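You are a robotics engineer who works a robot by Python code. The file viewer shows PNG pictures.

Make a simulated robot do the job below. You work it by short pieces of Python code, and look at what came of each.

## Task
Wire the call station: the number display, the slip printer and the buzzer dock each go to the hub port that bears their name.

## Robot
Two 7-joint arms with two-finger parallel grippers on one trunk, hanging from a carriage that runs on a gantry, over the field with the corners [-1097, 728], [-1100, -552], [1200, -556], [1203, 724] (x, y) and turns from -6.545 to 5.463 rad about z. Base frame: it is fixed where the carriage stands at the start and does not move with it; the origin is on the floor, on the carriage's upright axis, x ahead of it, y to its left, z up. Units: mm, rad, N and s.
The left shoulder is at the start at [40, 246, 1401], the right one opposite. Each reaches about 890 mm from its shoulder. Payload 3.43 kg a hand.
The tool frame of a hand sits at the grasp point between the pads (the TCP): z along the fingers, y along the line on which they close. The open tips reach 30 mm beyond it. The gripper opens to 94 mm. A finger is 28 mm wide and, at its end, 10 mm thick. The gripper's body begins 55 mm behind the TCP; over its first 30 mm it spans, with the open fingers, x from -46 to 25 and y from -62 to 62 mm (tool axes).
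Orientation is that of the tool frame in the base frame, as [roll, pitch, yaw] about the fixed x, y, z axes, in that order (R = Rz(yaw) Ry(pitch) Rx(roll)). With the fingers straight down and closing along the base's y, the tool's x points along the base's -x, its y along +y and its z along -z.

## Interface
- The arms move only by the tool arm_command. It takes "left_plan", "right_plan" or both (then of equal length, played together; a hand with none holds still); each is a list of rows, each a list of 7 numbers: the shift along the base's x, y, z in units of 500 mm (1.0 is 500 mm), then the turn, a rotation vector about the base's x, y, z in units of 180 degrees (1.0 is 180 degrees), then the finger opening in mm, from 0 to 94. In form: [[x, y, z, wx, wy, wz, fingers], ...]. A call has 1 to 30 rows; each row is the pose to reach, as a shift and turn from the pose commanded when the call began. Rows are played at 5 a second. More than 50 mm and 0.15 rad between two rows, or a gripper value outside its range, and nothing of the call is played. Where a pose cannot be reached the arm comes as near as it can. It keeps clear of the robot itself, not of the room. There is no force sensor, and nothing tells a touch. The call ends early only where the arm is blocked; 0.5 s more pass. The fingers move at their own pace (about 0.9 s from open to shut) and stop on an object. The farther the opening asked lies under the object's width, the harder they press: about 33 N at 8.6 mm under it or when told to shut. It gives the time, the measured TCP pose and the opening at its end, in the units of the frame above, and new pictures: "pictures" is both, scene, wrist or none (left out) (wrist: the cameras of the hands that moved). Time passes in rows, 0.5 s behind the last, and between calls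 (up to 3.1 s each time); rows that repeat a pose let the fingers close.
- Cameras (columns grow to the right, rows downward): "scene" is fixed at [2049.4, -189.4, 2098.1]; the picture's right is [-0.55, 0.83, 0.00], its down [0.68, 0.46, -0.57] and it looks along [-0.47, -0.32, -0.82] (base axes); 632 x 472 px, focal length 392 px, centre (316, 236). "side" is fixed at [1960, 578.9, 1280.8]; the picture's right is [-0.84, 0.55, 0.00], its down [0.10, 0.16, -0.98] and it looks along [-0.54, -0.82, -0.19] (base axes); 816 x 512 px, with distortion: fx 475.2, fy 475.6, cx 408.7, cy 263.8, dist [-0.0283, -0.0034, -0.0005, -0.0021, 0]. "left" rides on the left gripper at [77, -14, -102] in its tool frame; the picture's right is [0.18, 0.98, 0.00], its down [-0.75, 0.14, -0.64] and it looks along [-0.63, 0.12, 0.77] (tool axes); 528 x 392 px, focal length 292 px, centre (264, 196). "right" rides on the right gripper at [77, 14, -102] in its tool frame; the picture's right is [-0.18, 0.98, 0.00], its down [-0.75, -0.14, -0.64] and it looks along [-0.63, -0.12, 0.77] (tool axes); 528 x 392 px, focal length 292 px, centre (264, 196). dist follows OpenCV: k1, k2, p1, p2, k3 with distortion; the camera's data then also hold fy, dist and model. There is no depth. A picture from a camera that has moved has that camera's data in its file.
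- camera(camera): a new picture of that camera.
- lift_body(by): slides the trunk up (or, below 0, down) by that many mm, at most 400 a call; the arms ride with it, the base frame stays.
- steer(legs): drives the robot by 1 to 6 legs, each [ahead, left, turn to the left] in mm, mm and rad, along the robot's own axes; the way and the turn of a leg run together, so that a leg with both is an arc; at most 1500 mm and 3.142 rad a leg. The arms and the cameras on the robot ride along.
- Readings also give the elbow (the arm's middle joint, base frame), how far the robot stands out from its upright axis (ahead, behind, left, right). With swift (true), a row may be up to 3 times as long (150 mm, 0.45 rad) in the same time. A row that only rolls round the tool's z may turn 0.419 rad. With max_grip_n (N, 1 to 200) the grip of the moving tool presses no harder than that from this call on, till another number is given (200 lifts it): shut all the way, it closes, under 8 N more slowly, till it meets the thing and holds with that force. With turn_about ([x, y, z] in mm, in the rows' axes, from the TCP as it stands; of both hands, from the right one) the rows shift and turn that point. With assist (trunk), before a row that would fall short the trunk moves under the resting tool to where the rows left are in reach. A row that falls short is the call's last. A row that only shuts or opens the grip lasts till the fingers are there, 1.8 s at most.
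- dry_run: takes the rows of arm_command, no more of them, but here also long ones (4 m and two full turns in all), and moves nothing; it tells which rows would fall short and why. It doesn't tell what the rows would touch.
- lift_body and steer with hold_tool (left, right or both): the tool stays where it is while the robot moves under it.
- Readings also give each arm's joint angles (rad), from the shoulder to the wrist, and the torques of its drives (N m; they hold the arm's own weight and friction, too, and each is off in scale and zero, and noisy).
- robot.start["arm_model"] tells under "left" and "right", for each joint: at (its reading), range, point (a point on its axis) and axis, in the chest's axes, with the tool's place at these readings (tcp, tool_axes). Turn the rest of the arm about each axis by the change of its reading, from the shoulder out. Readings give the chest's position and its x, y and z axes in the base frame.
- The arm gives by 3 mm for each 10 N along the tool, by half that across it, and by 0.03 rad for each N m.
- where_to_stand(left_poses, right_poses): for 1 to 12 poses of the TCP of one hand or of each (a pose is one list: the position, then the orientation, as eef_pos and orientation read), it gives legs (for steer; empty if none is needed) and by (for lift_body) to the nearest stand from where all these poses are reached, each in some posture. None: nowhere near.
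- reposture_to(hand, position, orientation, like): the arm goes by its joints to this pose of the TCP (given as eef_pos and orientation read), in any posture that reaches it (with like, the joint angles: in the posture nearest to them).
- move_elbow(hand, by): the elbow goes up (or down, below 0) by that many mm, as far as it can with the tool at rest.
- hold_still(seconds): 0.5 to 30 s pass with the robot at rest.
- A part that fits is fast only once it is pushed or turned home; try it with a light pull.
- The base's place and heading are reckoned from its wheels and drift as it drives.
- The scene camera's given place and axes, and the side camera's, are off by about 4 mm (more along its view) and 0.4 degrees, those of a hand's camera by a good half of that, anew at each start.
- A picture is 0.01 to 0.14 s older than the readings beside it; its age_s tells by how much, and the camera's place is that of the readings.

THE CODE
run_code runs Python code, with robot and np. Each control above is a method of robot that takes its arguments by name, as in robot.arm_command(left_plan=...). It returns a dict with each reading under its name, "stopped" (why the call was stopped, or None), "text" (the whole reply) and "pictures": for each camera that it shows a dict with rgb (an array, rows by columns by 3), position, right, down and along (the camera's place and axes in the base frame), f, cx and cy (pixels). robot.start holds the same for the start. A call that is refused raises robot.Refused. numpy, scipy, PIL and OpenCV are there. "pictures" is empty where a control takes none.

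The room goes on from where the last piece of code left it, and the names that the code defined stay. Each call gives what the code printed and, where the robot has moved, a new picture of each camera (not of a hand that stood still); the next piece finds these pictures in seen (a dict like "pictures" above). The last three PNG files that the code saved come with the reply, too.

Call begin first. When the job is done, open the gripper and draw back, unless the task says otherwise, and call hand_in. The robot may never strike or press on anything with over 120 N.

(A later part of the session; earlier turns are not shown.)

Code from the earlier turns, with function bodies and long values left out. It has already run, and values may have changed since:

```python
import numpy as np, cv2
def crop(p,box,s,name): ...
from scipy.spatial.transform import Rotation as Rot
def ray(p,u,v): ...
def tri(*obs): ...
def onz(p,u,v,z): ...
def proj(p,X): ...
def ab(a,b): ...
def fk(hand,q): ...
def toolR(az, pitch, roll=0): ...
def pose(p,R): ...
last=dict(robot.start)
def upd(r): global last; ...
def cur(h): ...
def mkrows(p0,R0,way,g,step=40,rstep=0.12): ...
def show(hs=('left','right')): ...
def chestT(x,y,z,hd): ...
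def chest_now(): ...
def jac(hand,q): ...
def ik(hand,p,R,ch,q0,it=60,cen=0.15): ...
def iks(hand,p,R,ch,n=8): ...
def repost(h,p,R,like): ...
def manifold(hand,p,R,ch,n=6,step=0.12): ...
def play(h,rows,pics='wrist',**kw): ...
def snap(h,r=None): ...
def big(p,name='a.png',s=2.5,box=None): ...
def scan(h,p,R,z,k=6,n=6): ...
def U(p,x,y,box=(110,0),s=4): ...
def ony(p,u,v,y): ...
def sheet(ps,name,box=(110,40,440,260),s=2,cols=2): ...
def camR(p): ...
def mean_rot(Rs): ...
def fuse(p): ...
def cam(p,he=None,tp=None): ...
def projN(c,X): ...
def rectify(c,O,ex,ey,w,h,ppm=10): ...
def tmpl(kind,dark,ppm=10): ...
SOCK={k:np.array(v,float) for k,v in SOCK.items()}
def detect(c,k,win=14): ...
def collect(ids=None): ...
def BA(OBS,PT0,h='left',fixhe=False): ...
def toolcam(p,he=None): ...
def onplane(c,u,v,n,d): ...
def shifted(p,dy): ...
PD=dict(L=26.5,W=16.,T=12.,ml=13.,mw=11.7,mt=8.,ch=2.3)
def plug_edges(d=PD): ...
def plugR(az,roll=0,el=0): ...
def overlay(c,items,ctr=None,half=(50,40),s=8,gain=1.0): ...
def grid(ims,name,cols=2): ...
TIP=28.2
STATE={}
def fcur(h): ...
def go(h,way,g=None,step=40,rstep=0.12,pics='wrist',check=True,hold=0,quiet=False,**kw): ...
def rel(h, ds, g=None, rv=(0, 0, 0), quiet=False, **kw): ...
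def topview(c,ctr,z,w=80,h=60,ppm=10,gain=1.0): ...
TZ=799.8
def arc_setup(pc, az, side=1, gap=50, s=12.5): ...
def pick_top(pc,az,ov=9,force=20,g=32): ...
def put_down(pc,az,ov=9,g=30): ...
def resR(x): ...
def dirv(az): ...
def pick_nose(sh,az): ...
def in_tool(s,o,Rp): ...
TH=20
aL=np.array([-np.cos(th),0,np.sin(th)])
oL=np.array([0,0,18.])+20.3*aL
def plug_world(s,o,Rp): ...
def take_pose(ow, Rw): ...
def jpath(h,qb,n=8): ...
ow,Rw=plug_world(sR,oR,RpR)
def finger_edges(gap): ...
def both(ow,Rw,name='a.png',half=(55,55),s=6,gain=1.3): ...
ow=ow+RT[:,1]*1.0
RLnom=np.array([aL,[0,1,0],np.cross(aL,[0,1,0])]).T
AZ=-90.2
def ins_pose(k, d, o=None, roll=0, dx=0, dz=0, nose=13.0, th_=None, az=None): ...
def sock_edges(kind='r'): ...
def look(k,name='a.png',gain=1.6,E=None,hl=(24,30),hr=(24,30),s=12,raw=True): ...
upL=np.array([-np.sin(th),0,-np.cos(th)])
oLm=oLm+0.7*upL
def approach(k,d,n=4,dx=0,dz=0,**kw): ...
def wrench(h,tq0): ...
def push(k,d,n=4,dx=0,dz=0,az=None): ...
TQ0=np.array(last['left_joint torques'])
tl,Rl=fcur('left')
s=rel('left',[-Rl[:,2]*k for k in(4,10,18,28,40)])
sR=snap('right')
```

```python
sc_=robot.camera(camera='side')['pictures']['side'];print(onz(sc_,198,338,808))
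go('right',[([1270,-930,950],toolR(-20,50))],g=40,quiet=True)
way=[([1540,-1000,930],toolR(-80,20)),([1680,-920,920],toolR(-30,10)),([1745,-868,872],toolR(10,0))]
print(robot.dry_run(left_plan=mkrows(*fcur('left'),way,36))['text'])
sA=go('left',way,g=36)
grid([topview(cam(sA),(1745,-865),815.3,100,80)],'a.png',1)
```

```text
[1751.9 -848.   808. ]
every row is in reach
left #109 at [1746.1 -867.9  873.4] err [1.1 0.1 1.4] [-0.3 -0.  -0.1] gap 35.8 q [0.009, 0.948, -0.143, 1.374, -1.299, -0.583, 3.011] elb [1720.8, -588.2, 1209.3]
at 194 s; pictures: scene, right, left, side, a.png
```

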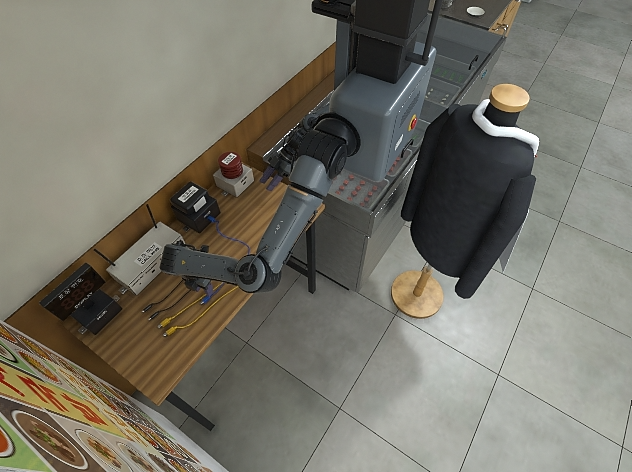

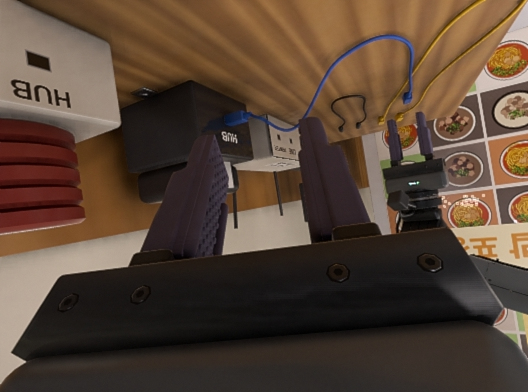

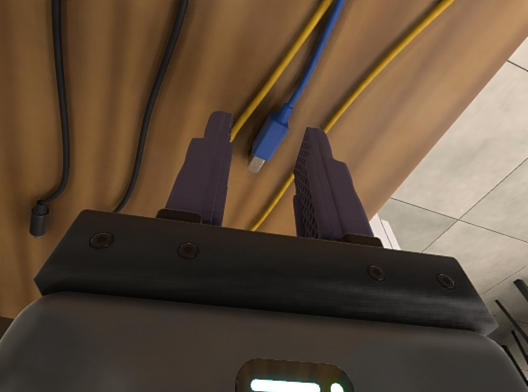

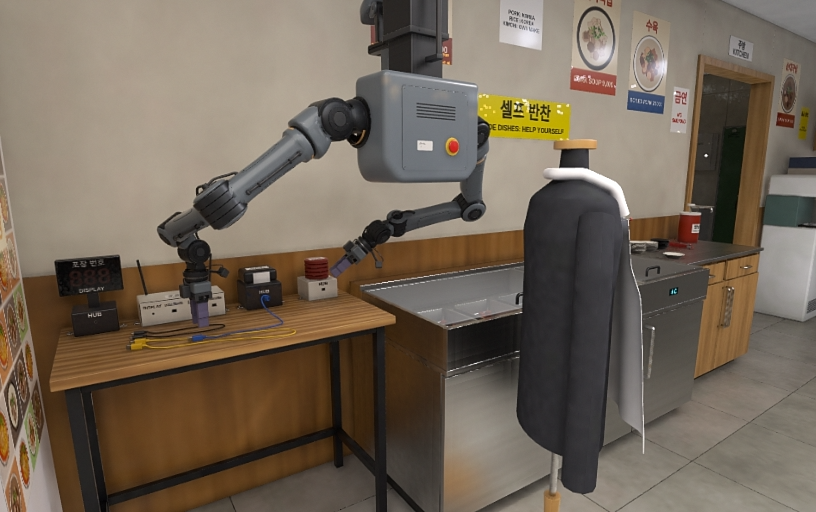

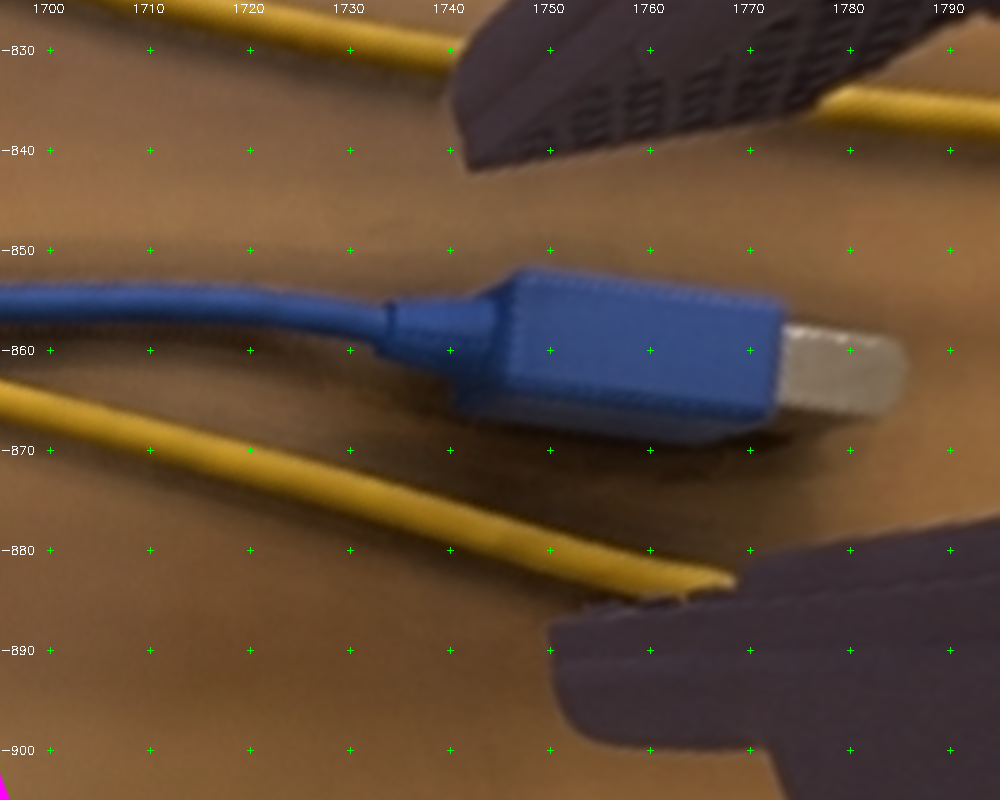

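```python
sh=np.array([1773.2,-861.3,TZ+7.85]);az=-7
a=pick_top(sh-16.5*dirv(az),az,ov=9.5,force=30)
o1L,R1L=in_tool(a[0],sh,plugR(az,90));print(o1L.round(1));o1L[1]=0.2;R1L=np.round(R1L)
grid([overlay(toolcam(p),[(o1L,R1L,plug_edges(),(0,255,0))],half=(40,50),s=6,gain=1.3)[0] for p in a],'a.png',3)
HS=np.array([1570,-900,940.]);HAZ=-195
for nm,h,p,R in[('R0','right',HS+dirv(HAZ)*31.7,toolR(HAZ+180,90)),('R+','right',HS+dirv(HAZ)*31.7,toolR(HAZ+180,90,90)),('R-','right',HS+dirv(HAZ)*31.7,toolR(HAZ+180,90,-90)),('L0','left',HS-toolR(HAZ,0)@o1L,toolR(HAZ,0)),('L20','left',HS-toolR(HAZ,20)@oL,toolR(HAZ,20))]:
    print(nm);scan(h,p,R,1410,k=4,n=8)
```

```text
left #111 at [1757.3 -859.3  833.8] err [ 0.5 -0.  -0.4] [-0.1  0.3  0. ] gap 31.9 q [0.03, 0.939, -0.244, 1.253, -1.162, -0.529, 2.608] elb [1720.6, -591.7, 1203.1]
left #112 at [1757.1 -860.   833.7] gap 11.8 tq [6.78, 14.86, 6.03, 4.66, -0.43, -0.15, -0.02]
left #113 at [1756.3 -858.4  862.3] gap 11.8 tq [8.91, 16.25, 7.73, 5.82, -0.18, -0.06, 0.03]
[-16.1   0.   26. ]
R0
   [ 0.23 -0.24 -0.97  0.87 -0.27  0.37 -0.04] 0.16 [1069. -695. 1100.]
   [ 0.15 -0.35 -0.63  0.8  -0.56  0.28 -0.39] 0.05 [1094. -673. 1105.]
   [ 0.56 -0.21 -1.84  0.81  0.55  0.28  0.87] 0.19 [1067. -770. 1130.]
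   [ 0.74 -0.37 -2.5   0.63  0.91 -0.09  1.47] 0.03 [1108. -790. 1164.]
R+
   [ 0.22 -0.25 -0.95  0.87 -0.29  0.37  1.51] 0.15 [1070. -693. 1100.]
   [ 0.34 -0.18 -1.28  0.89  0.03  0.4   1.86] 0.22 [1056. -723. 1104.]
   [ 0.53 -0.19 -1.75  0.83  0.48  0.32  2.35] 0.21 [1062. -763. 1125.]
   [ 0.72 -0.34 -2.4   0.65  0.88 -0.02  2.96] 0.05 [1102. -789. 1159.]
R-
   [ 0.24 -0.24 -0.98  0.87 -0.26  0.38 -1.6 ] 0.16 [1068. -696. 1100.]
   [ 0.15 -0.35 -0.64  0.81 -0.56  0.28 -1.95] 0.06 [1093. -674. 1105.]
   [ 0.56 -0.21 -1.85  0.8   0.56  0.28 -0.69] 0.19 [1068. -770. 1131.]
   [ 0.74 -0.37 -2.51  0.63  0.92 -0.1  -0.09] 0.03 [1109. -791. 1165.]
L0
   [-0.07 -0.05  0.35  1.98 -0.06 -1.9  -2.2 ] 0.11 [1443. -582. 1070.]
   [-0.1   0.23  0.03  1.95  0.7  -1.94 -2.58] 0.07 [1526. -570. 1079.]
   [ 1.05  1.16 -1.51  1.89 -1.23 -0.32  0.33] 0.24 [1755. -697. 1331.]
   [ 1.81 -0.21  2.54  1.96  0.63 -0.08  1.22] 0.02 [1419. -911. 1464.]
L20
   [ 0.48  1.08 -0.72  1.61 -1.42 -0.09 -0.04] 0.05 [1743. -658. 1263.]
   [ 0.98  1.2  -1.44  1.67 -1.13  0.1   0.07] 0.33 [1760. -682. 1328.]
   [ 1.45  1.17 -2.07  1.71 -0.9   0.22  0.18] 0.49 [1759. -708. 1376.]
   [1.73 0.06 2.5  1.71 0.94 0.2  1.14] 0.07 [1510. -909. 1437.]
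at 199 s; pictures: scene, left, side, a.png
```

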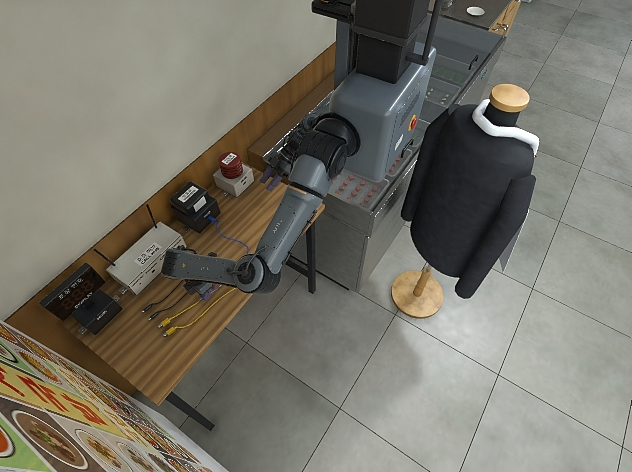

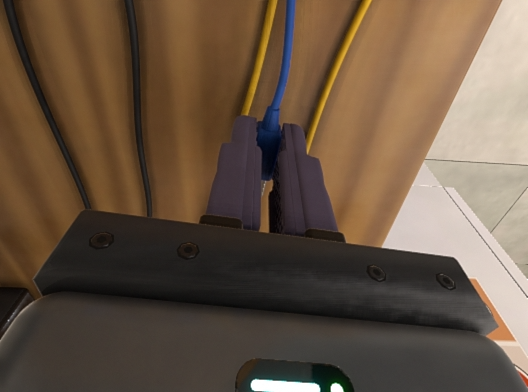

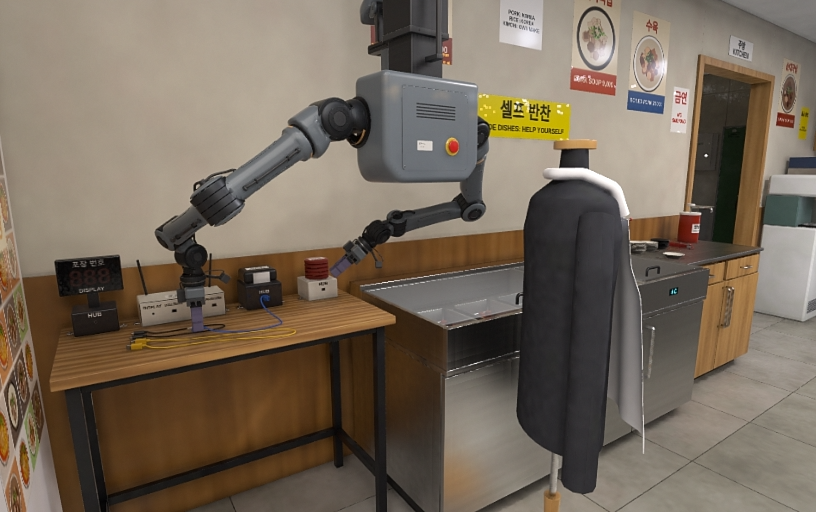

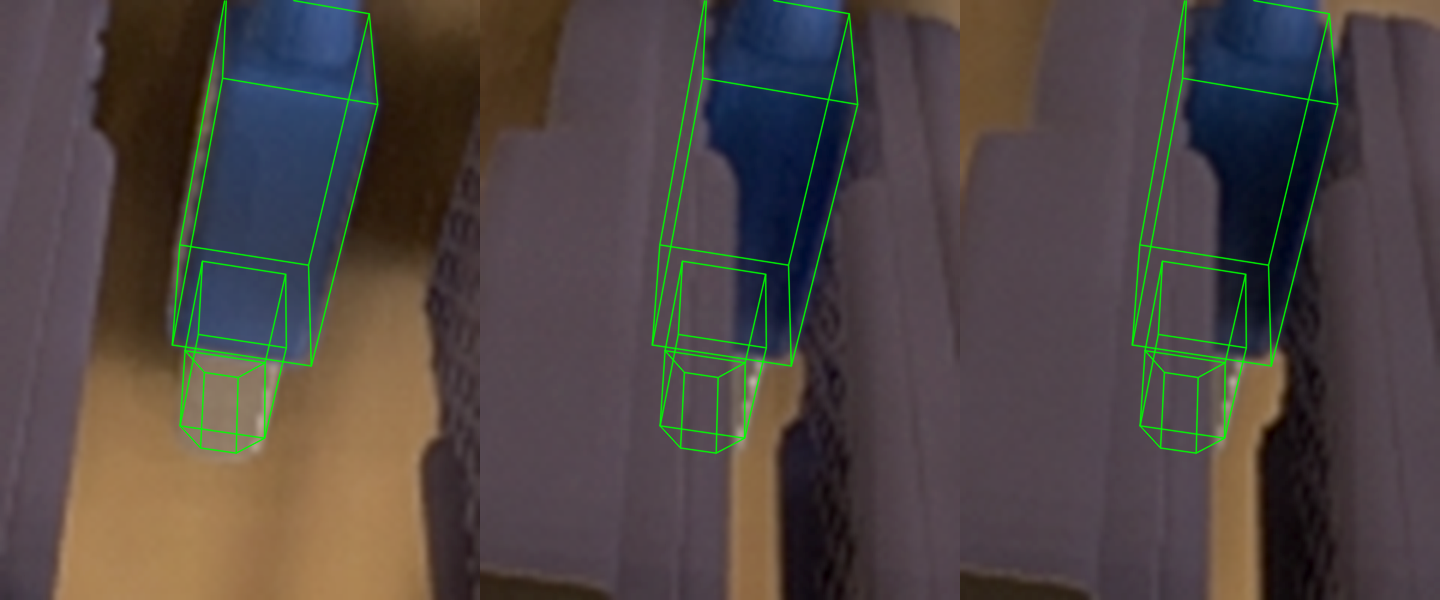

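```python
PD['ml']=14.
HS=np.array([1555,-900,935.]);HAZ=-190
way=[([1720,-880,905],toolR(-60,0)),([1650,-905,940],toolR(-125,0)),(HS-toolR(HAZ,0)@o1L,toolR(HAZ,0))]
rows=mkrows(*fcur('left'),way,0,30,0.14);print(len(rows),robot.dry_run(left_plan=rows)['text'])
sL=go('left',way,step=30,rstep=0.14)
ow,Rw=plug_world(sL,o1L,R1L)
def nose_pose(ow,Rw):
    x=Rw[:,0];t=Rw[:,2];t=t*np.sign(np.cross([0,0,1],-x)@t)   # tool y along the thin axis, camera below
    R=np.array([np.cross(t,-x),t,-x]).T
    return ow+x*(TIP+3.2),R
pN,RN=nose_pose(ow,Rw);print(pN,np.degrees(Rot.from_matrix(RN@toolR(HAZ+180,90).T).as_rotvec()))
sR=go('right',[(pN-RN[:,2]*120,RN),(pN-RN[:,2]*45,RN)],g=28,step=30)
def pair(ow,Rw,name='a.png',half=(48,48),s=7,gain=1.3,hs=('left','right'),fe=None):
    ps=[]
    for h in hs:
        STATE[h]=snap(h);ps.append(STATE[h])
    its=[(ow,Rw,plug_edges(),(0,255,0))]
    if fe: its.append(fuse(STATE[fe])+(finger_edges(last[fe+'_finger_gap']),(255,255,0)))
    grid([overlay(cam(p),its,ctr=ow,half=half,s=s,gain=gain)[0] for p in ps],name)
pair(ow,Rw,fe='left')
```

```text
25 left hand would fall short: row 25 (row 25: joint 5, 7 at its end (1 is at the shoulder); short by 6.0 mm and 3.63 rad; another posture of the arm reaches the last pose; with assist the robot looks for a place from which the rows are in reach)
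DRY: left hand would fall short: row 25 (row 25: joint 5, 7 at its end (1 is at the shoulder); short by 6.0 mm and 3.63 rad; another posture of the arm reaches the last pose; with assist the robot looks for a place from which the rows are in reach)
Traceback (most recent call last):
  File "code58", line 6, in <module>
    sL=go('left',way,step=30,rstep=0.14)
  File "code30", line 14, in go
    if 'every row is in reach' not in t: print('DRY:',t);raise RuntimeError('not in reach')
                                                         ^^^^^^^^^^^^^^^^^^^^^^^^^^^^^^^^^^
RuntimeError: not in reach
at 199 s; pictures: scene, side
```

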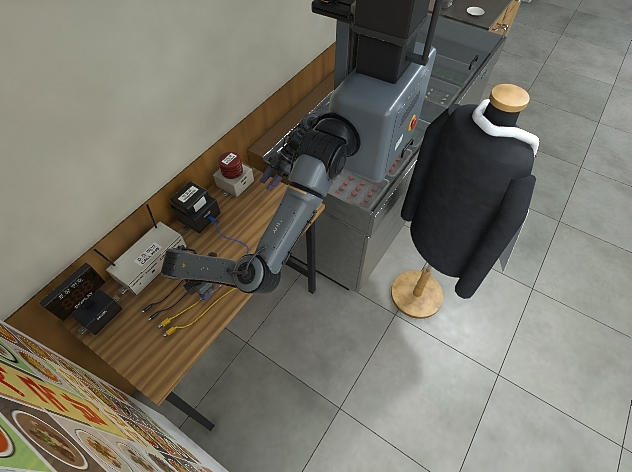

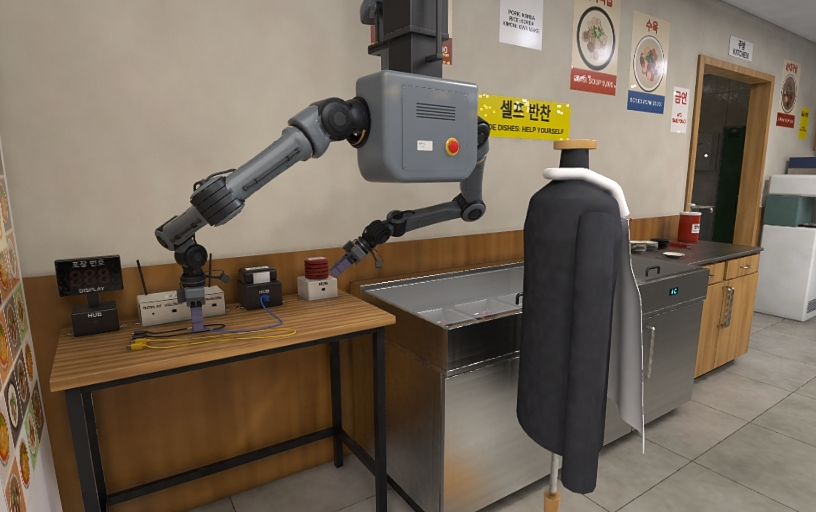

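```python
go('left',way[:2],step=30)
sL=go('left',way[2:],step=30)
ow,Rw=plug_world(sL,o1L,R1L)
def nose_pose(ow,Rw):
    x=Rw[:,0];t=Rw[:,2];t=t*np.sign(np.cross([0,0,1],-x)@t)   # tool y along the thin axis, camera below
    R=np.array([np.cross(t,-x),t,-x]).T
    return ow+x*(TIP+3.2),R
pN,RN=nose_pose(ow,Rw);print(pN,np.degrees(Rot.from_matrix(RN@toolR(HAZ+180,90).T).as_rotvec()))
def pair(ow,Rw,name='a.png',half=(48,48),s=7,gain=1.3,hs=('left','right'),fe=None):
    ps=[]
    for h in hs:
        STATE[h]=snap(h);ps.append(STATE[h])
    its=[(ow,Rw,plug_edges(),(0,255,0))]
    if fe: its.append(fuse(STATE[fe])+(finger_edges(last[fe+'_finger_gap']),(255,255,0)))
    grid([overlay(cam(p),its,ctr=ow,half=half,s=s,gain=gain)[0] for p in ps],name)
sR=go('right',[(pN-RN[:,2]*120,RN),(pN-RN[:,2]*45,RN)],g=28,step=30)
pair(ow,Rw,fe='left')
```

```text
left #114 at [1650.8 -905.4  940.3] err [ 0.8 -0.4  0.3] [-0.2 -0.1  0. ] gap 11.9 q [0.487, 1.148, -0.822, 1.7, -1.321, -0.408, 1.229] elb [1752.4, -648.8, 1277.9]
left #115 at [1570.1 -901.9  960.5] err [-0.8  0.7 -0.5] [0.1 0.1 0.1] gap 11.8 q [0.815, 1.115, -1.22, 1.885, -1.33, -0.396, 0.417] elb [1747.4, -690.7, 1298.0]
[1523.18045176 -893.85801835  934.59458119] [0.08167125 0.13050687 0.07814408]
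right #116 at [1477.2 -885.6  934.4] err [-1.6  0.5 -0.3] [-0.4 -0.2 -0.3] gap 27.9 q [0.386, 0.03, -1.382, 1.101, 0.049, 0.408, 0.398] elb [985.1, -740.8, 1097.5]
at 208 s; pictures: scene, right, left, side, a.png
```

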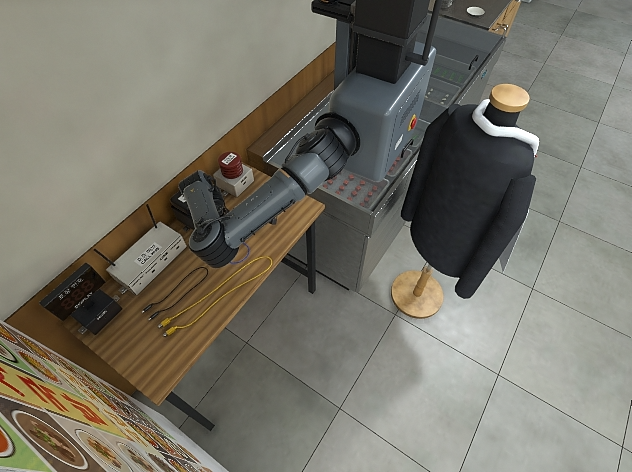

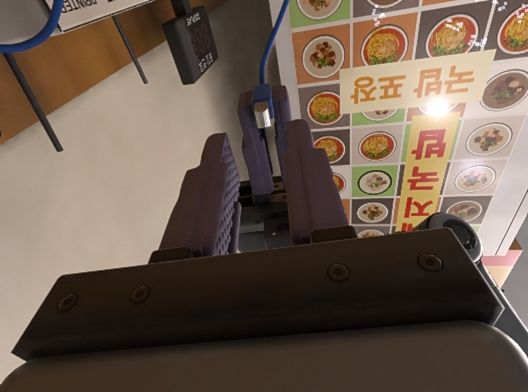

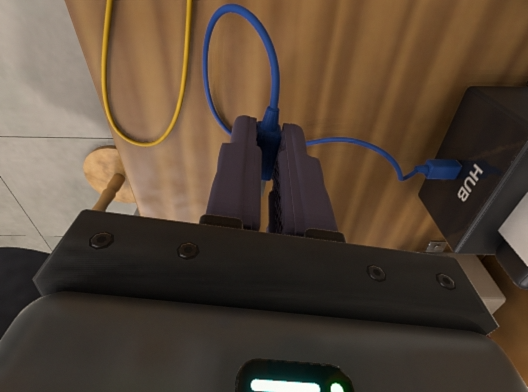

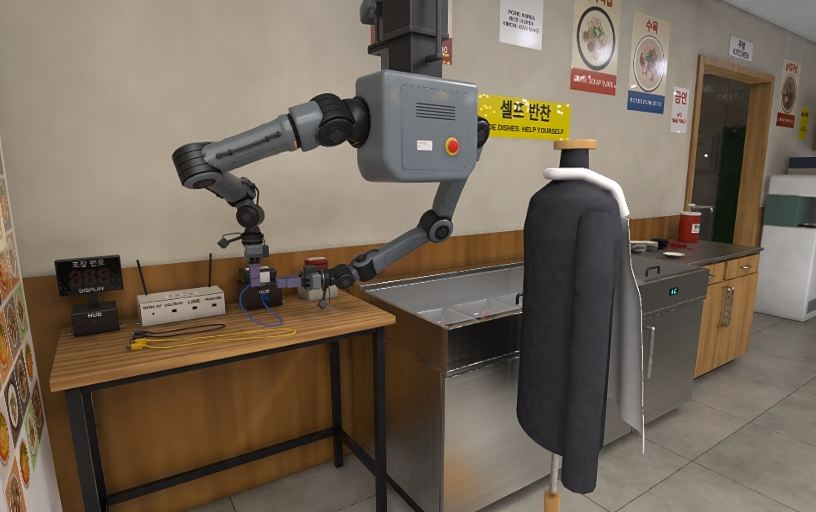

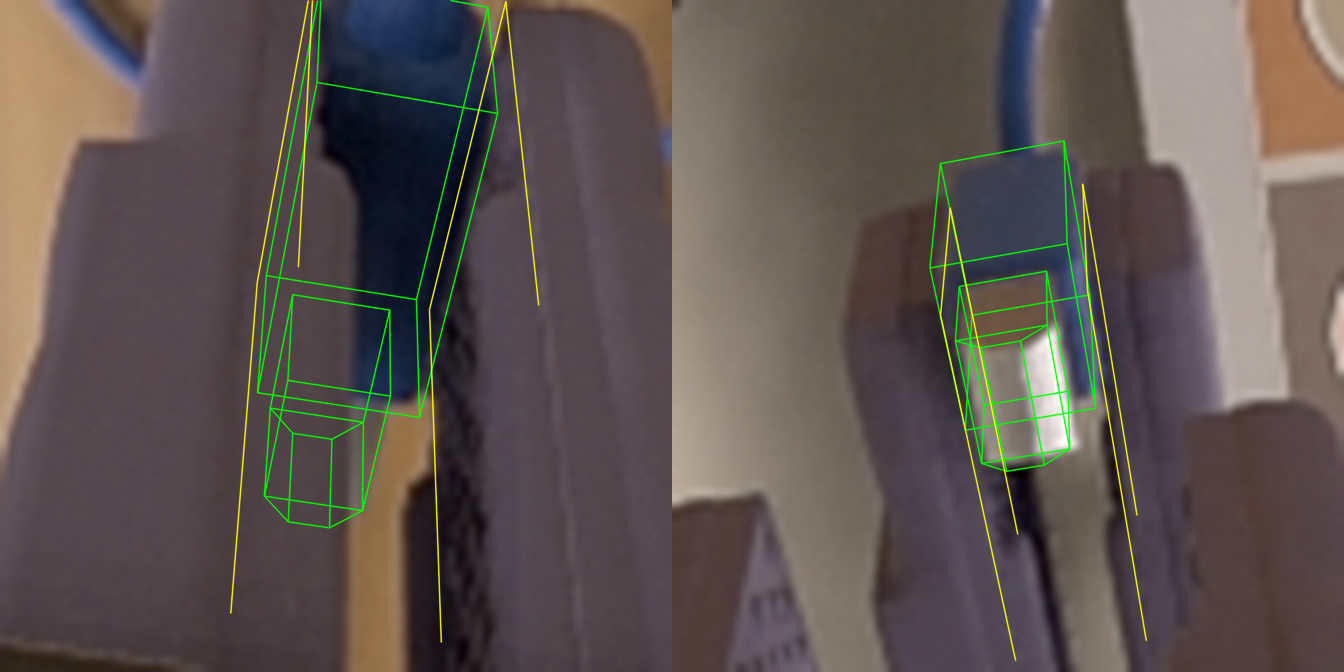

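```python
ow=ow+RN[:,1]*0.6;pN,RN=nose_pose(ow,Rw)
go('right',[(pN-RN[:,2]*14,RN)],step=12)
s0=go('right',[(pN-RN[:,2]*3,RN)],step=4)
s0=go('right',[(pN,RN)],step=2)
print(in_tool(s0,ow,Rw)[0].round(1))
s1=rel('right',[[0,0,0]]*3,g=0,max_grip_n=33)
assert 5<last['right_finger_gap']<9
oR,RpR=in_tool(s1,ow,Rw);print(oR.round(1),RpR.round(3))
rel('left',[[0,0,0]]*3,g=34)
sL=rel('left',[[0,0,z] for z in(5,12,22,35)])
s2=snap('right');STATE['right']=s2
grid([overlay(toolcam(p),[(oR,RpR,plug_edges(),(0,255,0))],half=(35,45),s=7,gain=1.3)[0] for p in (s0,s1,s2)],'a.png',3)
```

```text
right #119 at [1510.7 -891.1  935.6] err [ 1.2 -0.2  1. ] [ 0.1  0.1 -0.2] gap 27.9 q [0.407, -0.079, -1.375, 0.972, 0.037, 0.421, 0.4] elb [1020.6, -743.1, 1103.9]
right #120 at [1519.2 -892.2  934.3] err [-1.1  0.6 -0.3] [0.  0.1 0.3] gap 27.9 q [0.417, -0.112, -1.375, 0.922, 0.028, 0.438, 0.401] elb [1033.3, -746.6, 1107.4]
right #121 at [1524.8 -893.8  933.7] err [ 1.5 -0.5 -0.9] [ 0.   0.  -0.2] gap 27.9 q [0.417, -0.134, -1.37, 0.894, 0.033, 0.443, 0.398] elb [1040.9, -744.7, 1110.8]
[-0.9  0.3 29.8]
right #122 at [1524.4 -893.8  934.5] gap 6.7 tq [12.69, -13.0, 4.74, 8.67, 1.04, 0.79, 0.01]
[-0.1  0.4 30.2] [[ 0.    -1.     0.002]
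 [-0.002  0.002  1.   ]
 [-1.    -0.    -0.002]]
left #123 at [1570.8 -901.6  960.5] gap 33.9 tq [12.63, 7.79, 8.08, 4.48, -0.06, -0.07, -0.05]
left #124 at [1570.2 -902.1  996.8] gap 33.9 tq [12.43, 5.52, 8.34, 3.63, -0.02, -0.06, -0.09]
at 214 s; pictures: scene, right, left, side, a.png
```

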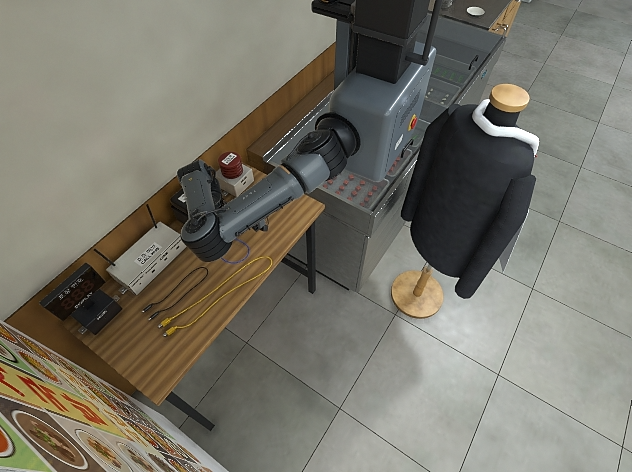

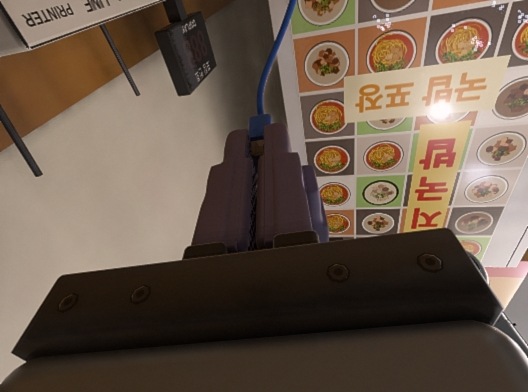

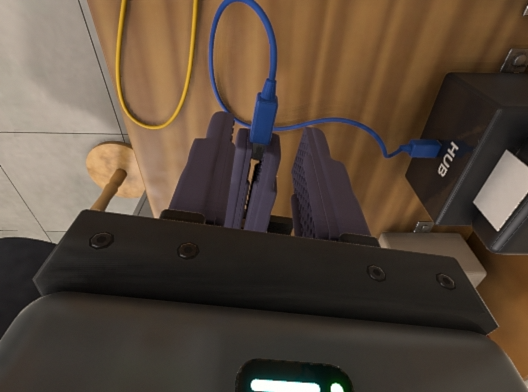

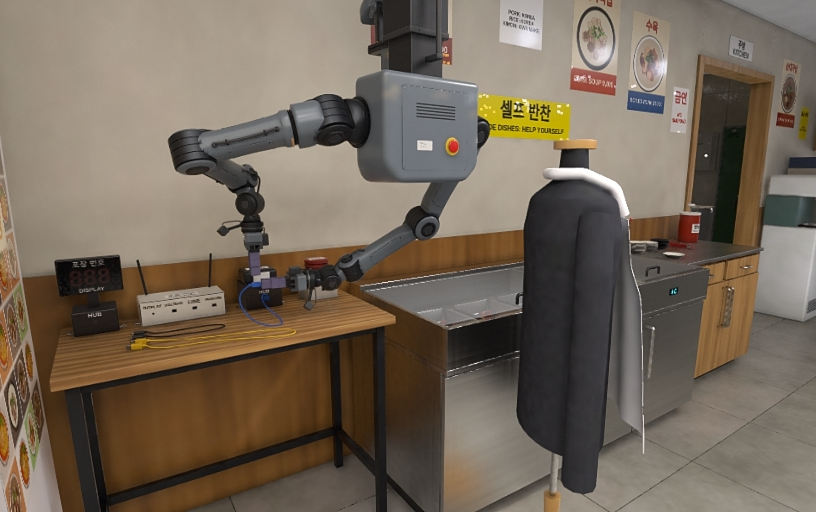

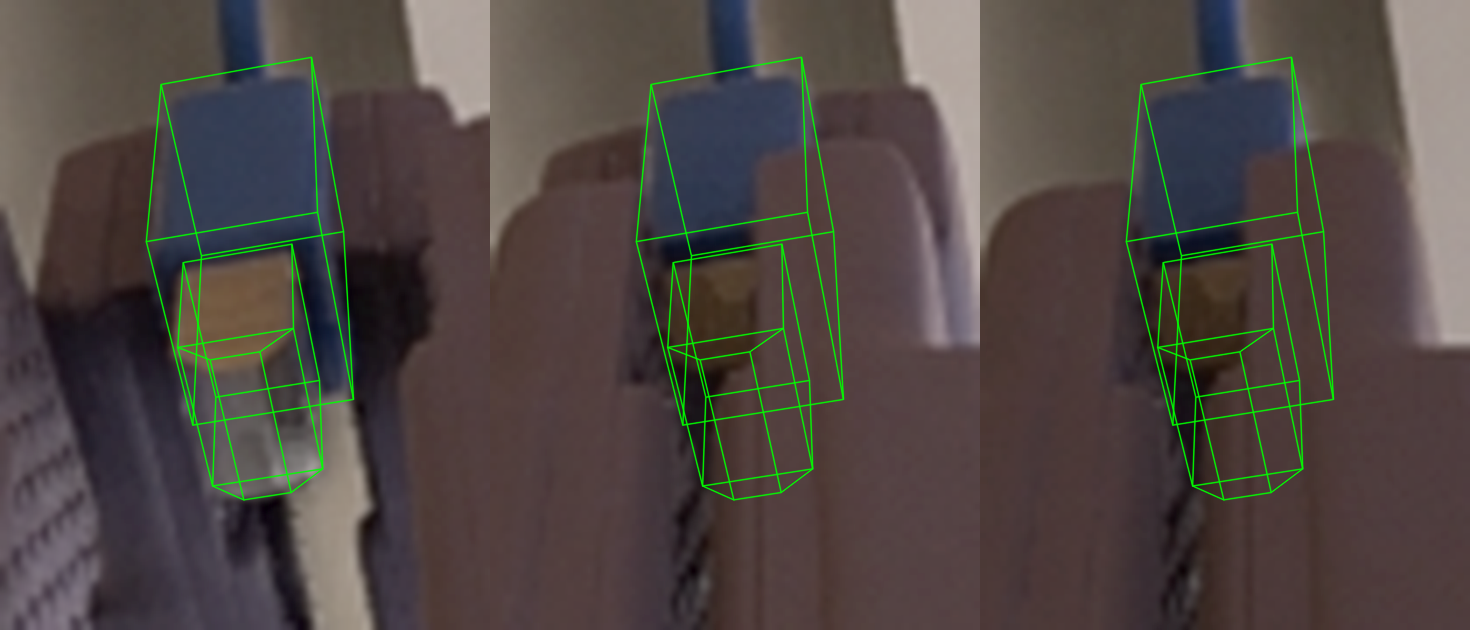

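```python
oR=oR+[-0.5,-0.3,0];RpR=np.round(RpR)
tr,Rr=fcur('right')
Rr2=Rr@Rot.from_euler('z',90,degrees=True).as_matrix()
sR=go('right',[(tr,Rr2)],rstep=0.14)
ow,Rw=plug_world(sR,oR,RpR);pT,RT,Bw=take_pose(ow,Rw);print(np.degrees(Rot.from_matrix(RT@toolR(HAZ,20).T).as_rotvec()))
sL=go('left',[(pT-RT[:,2]*42,RT)],step=15)
sL=go('left',[(pT-RT[:,2]*20,RT)],step=10)
pair(ow,Rw,fe='left')
```

```text
right #126 at [1524.8 -893.5  933.4] err [ 0.4  0.8 -0.8] [ 0.2 -0.1 -0.1] gap 6.7 q [0.361, -0.15, -1.229, 0.89, -0.11, 0.443, 1.822] elb [1043.6, -732.8, 1104.7]
[ 0.38079629  0.04233439 -0.2381648 ]
left #127 at [1594.  -907.1  990.4] err [-0.6  0.   0.7] [ 0.2 -0.1 -0.2] gap 33.9 q [0.963, 1.246, -1.34, 1.749, -1.201, 0.105, 0.187] elb [1766.3, -669.5, 1337.1]
left #128 at [1587.3 -905.3  968.5] err [ 0.1  0.3 -0.6] [-0.3 -0.  -0.2] gap 33.9 q [0.925, 1.222, -1.354, 1.731, -1.147, 0.077, 0.176] elb [1759.3, -672.4, 1328.3]
at 219 s; pictures: scene, right, left, side, a.png
```

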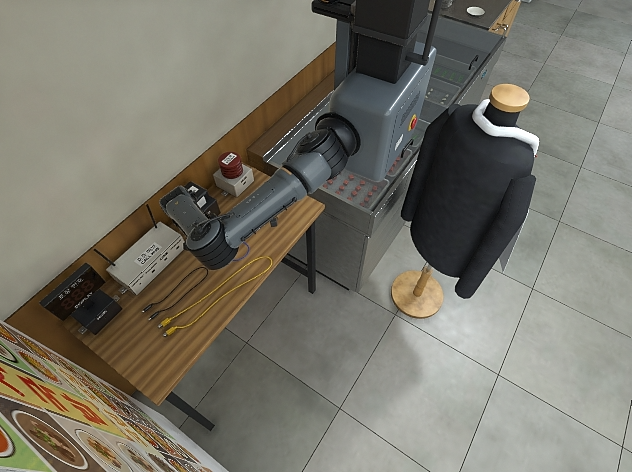

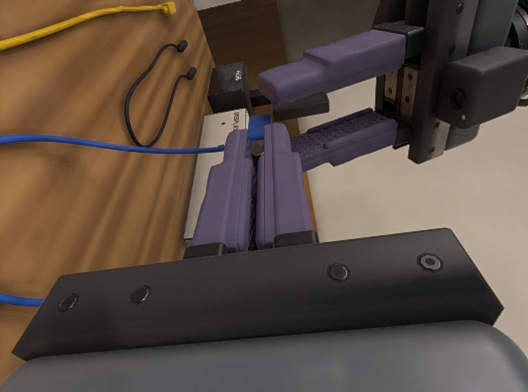

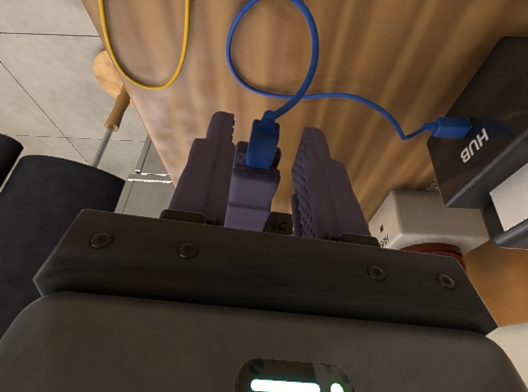

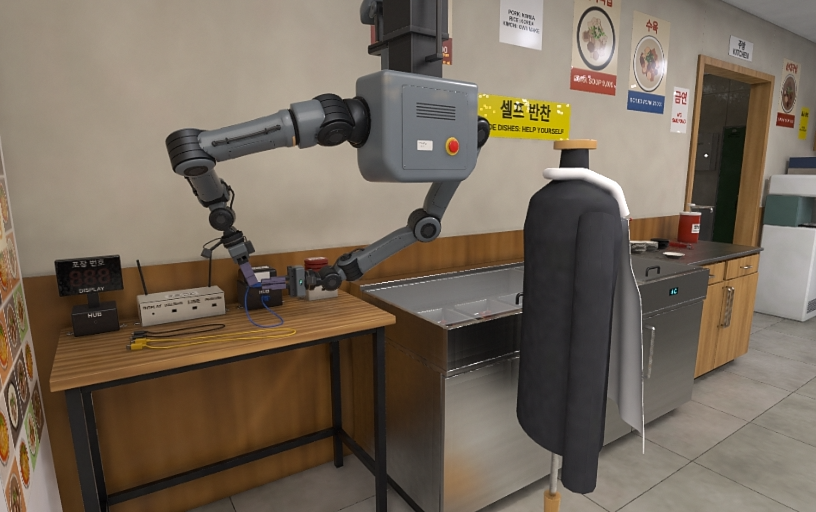

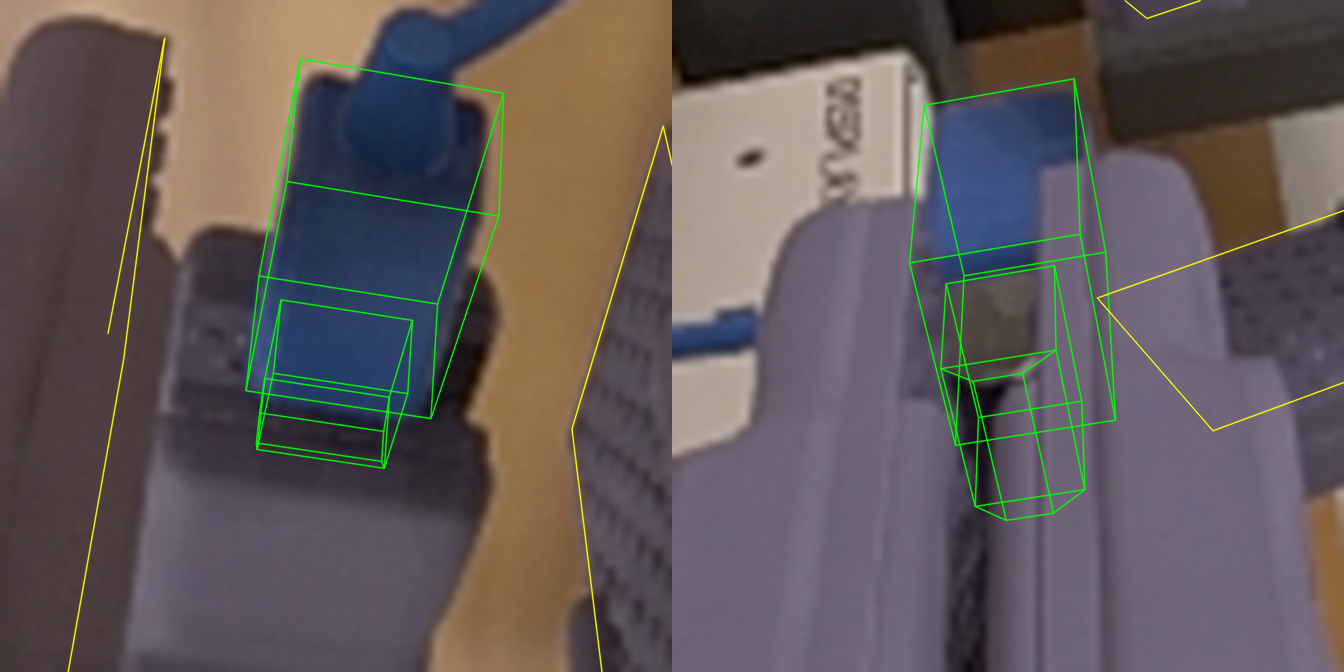

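```python
PD['W']=15.4
def take(ow,Rw,back=(5,12,20,30,45)):
    global oLm
    pT,RT,Bw=take_pose(ow,Rw)
    go('left',[(pT-RT[:,2]*4,RT)],step=5,quiet=True)
    s0=go('left',[(pT,RT)],step=2);o_=in_tool(s0,ow,Rw)[0];print('plug in left',o_.round(1),'want',oL.round(1))
    if np.linalg.norm(o_-oL)>1.2:
        d=fcur('left')[1]@(o_-oL)*0.8;s0=rel('left',[d,d],quiet=True);print(in_tool(s0,ow,Rw)[0].round(1))
    s1=rel('left',[[0,0,0]]*3,g=0,max_grip_n=40)
    assert 12.5<last['left_finger_gap']<17
    oLm=(in_tool(s1,ow,Rw)[0]+in_tool(s0,ow,Rw)[0])/2;oLm[1]=0.3;print('oLm',oLm.round(1))
    rel('right',[[0,0,0]]*3,g=30,quiet=True)
    tr,Rr=fcur('right')
    rel('right',[-Rr[:,2]*k for k in back],quiet=True)
    STATE['left']=snap('left')
    ow2,Rw2=plug_world(STATE['left'],oLm,RLnom)
    pair(ow2,Rw2,fe='left',half=(36,36),s=10,gain=1.5)
take(ow-RT[:,1]*0.4,Rw)
```

```text
left #132 at [1580.4 -904.3  949.5] err [-0.2 -0.4 -0.8] [0.2 0.1 0.2] gap 33.9 q [0.895, 1.192, -1.365, 1.702, -1.114, 0.063, 0.173] elb [1759.8, -675.4, 1320.2]
plug in left [-19.2  -0.5  24.2] want [-19.1   0.   24.9]
left #133 at [1580.3 -904.2  949.4] gap 14.0 tq [12.86, 8.22, 8.74, 3.47, 0.18, 0.25, -0.03]
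oLm [-19.2   0.3  24.1]
at 225 s; pictures: scene, right, left, side, a.png
```

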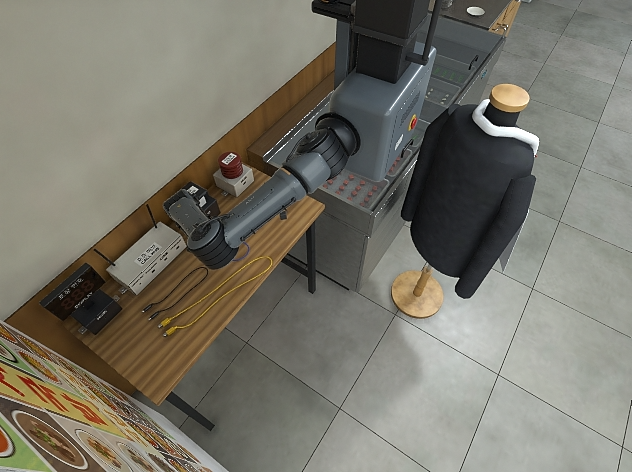

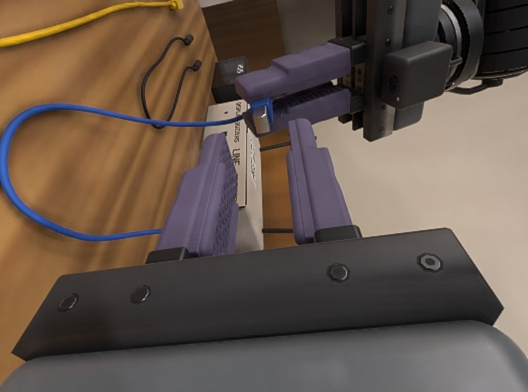

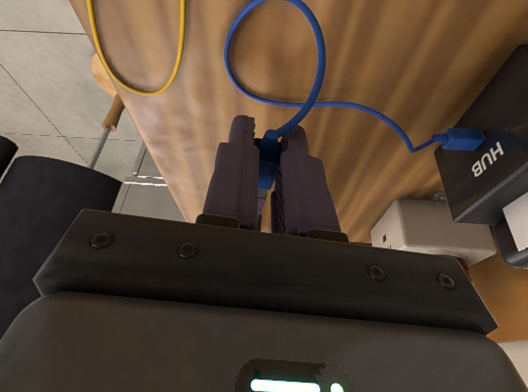

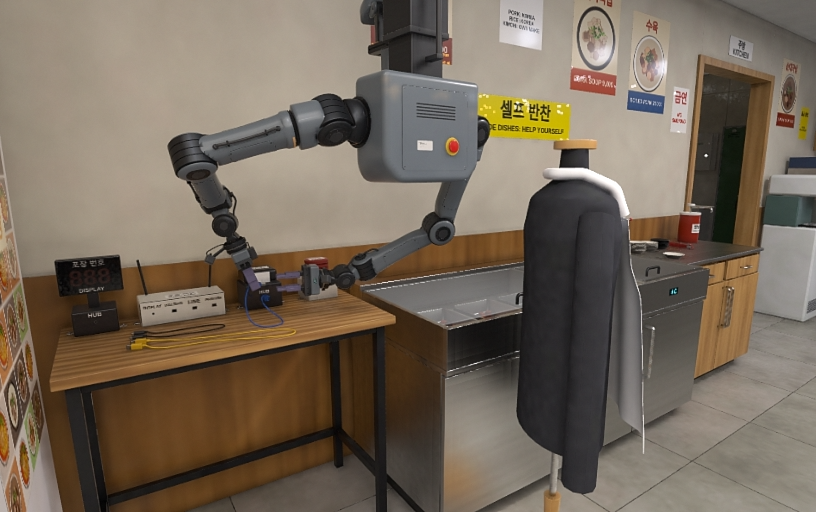

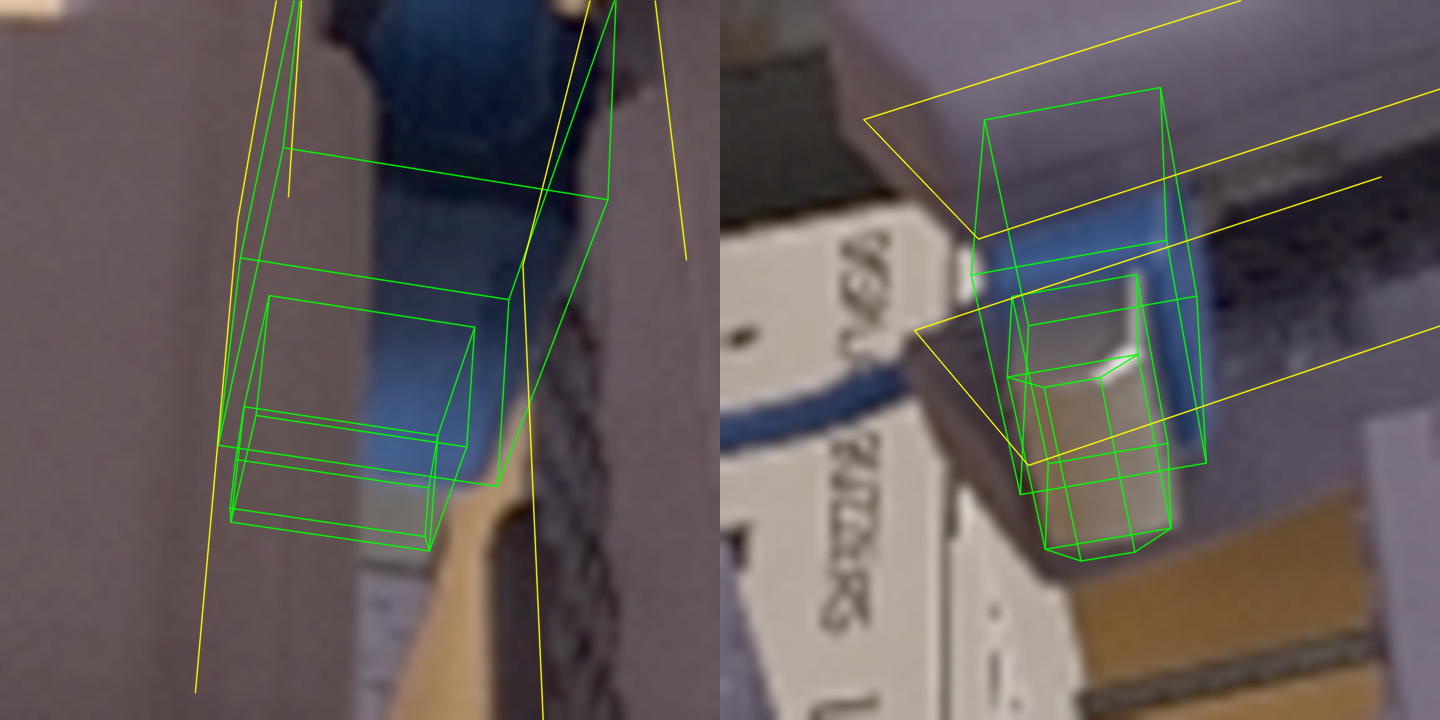

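```python
oLm=oLm+0.6*upL+0.5*aL
def ins_pose(k,d,o=None,roll=0,dx=0,dz=0,nose=None,th_=None,az=None):
    o=oLm if o is None else o;az=AZ if az is None else az;nose=NOSE if nose is None else nose
    R=toolR(az,TH if th_ is None else th_,roll)
    return SOCK[k]+[dx,0,dz]-dirv(az)*(d+nose)-R@o,R
NOSE=14.
tr,Rr=fcur('right')
go('right',[(tr-Rr[:,2]*70,Rr),([1390,-925,945],toolR(-22,50))],g=70,rstep=0.14)
sL=go('left',[([1640,-920,930],toolR(-140,20)),([1666,-975,880],toolR(-90,20)),ins_pose('hP',20)],step=25)
look('hP',gain=1.3)
```

```text
right #139 at [1389.  -927.7  943.6] err [-1.  -2.7 -1.4] [0.1 0.2 0.3] gap 69.6 q [0.785, 0.278, -1.637, 1.628, -0.195, -0.553, 0.995] elb [909.9, -847.1, 1173.8]
left #140 at [ 1666.1 -1020.9   855.7] err [-0.2 -0.1 -0.9] [0.  0.3 0.4] gap 14.1 q [0.679, 1.014, -1.241, 1.342, -0.648, -0.318, 1.55] elb [1725.1, -690.6, 1255.0]
shoulder rel socket [-0.   33.87 -0.93] axis [ 0.004 -1.    -0.001] wide [ 1.     0.004 -0.005]
at 233 s; pictures: scene, right, left, side, a.png
```

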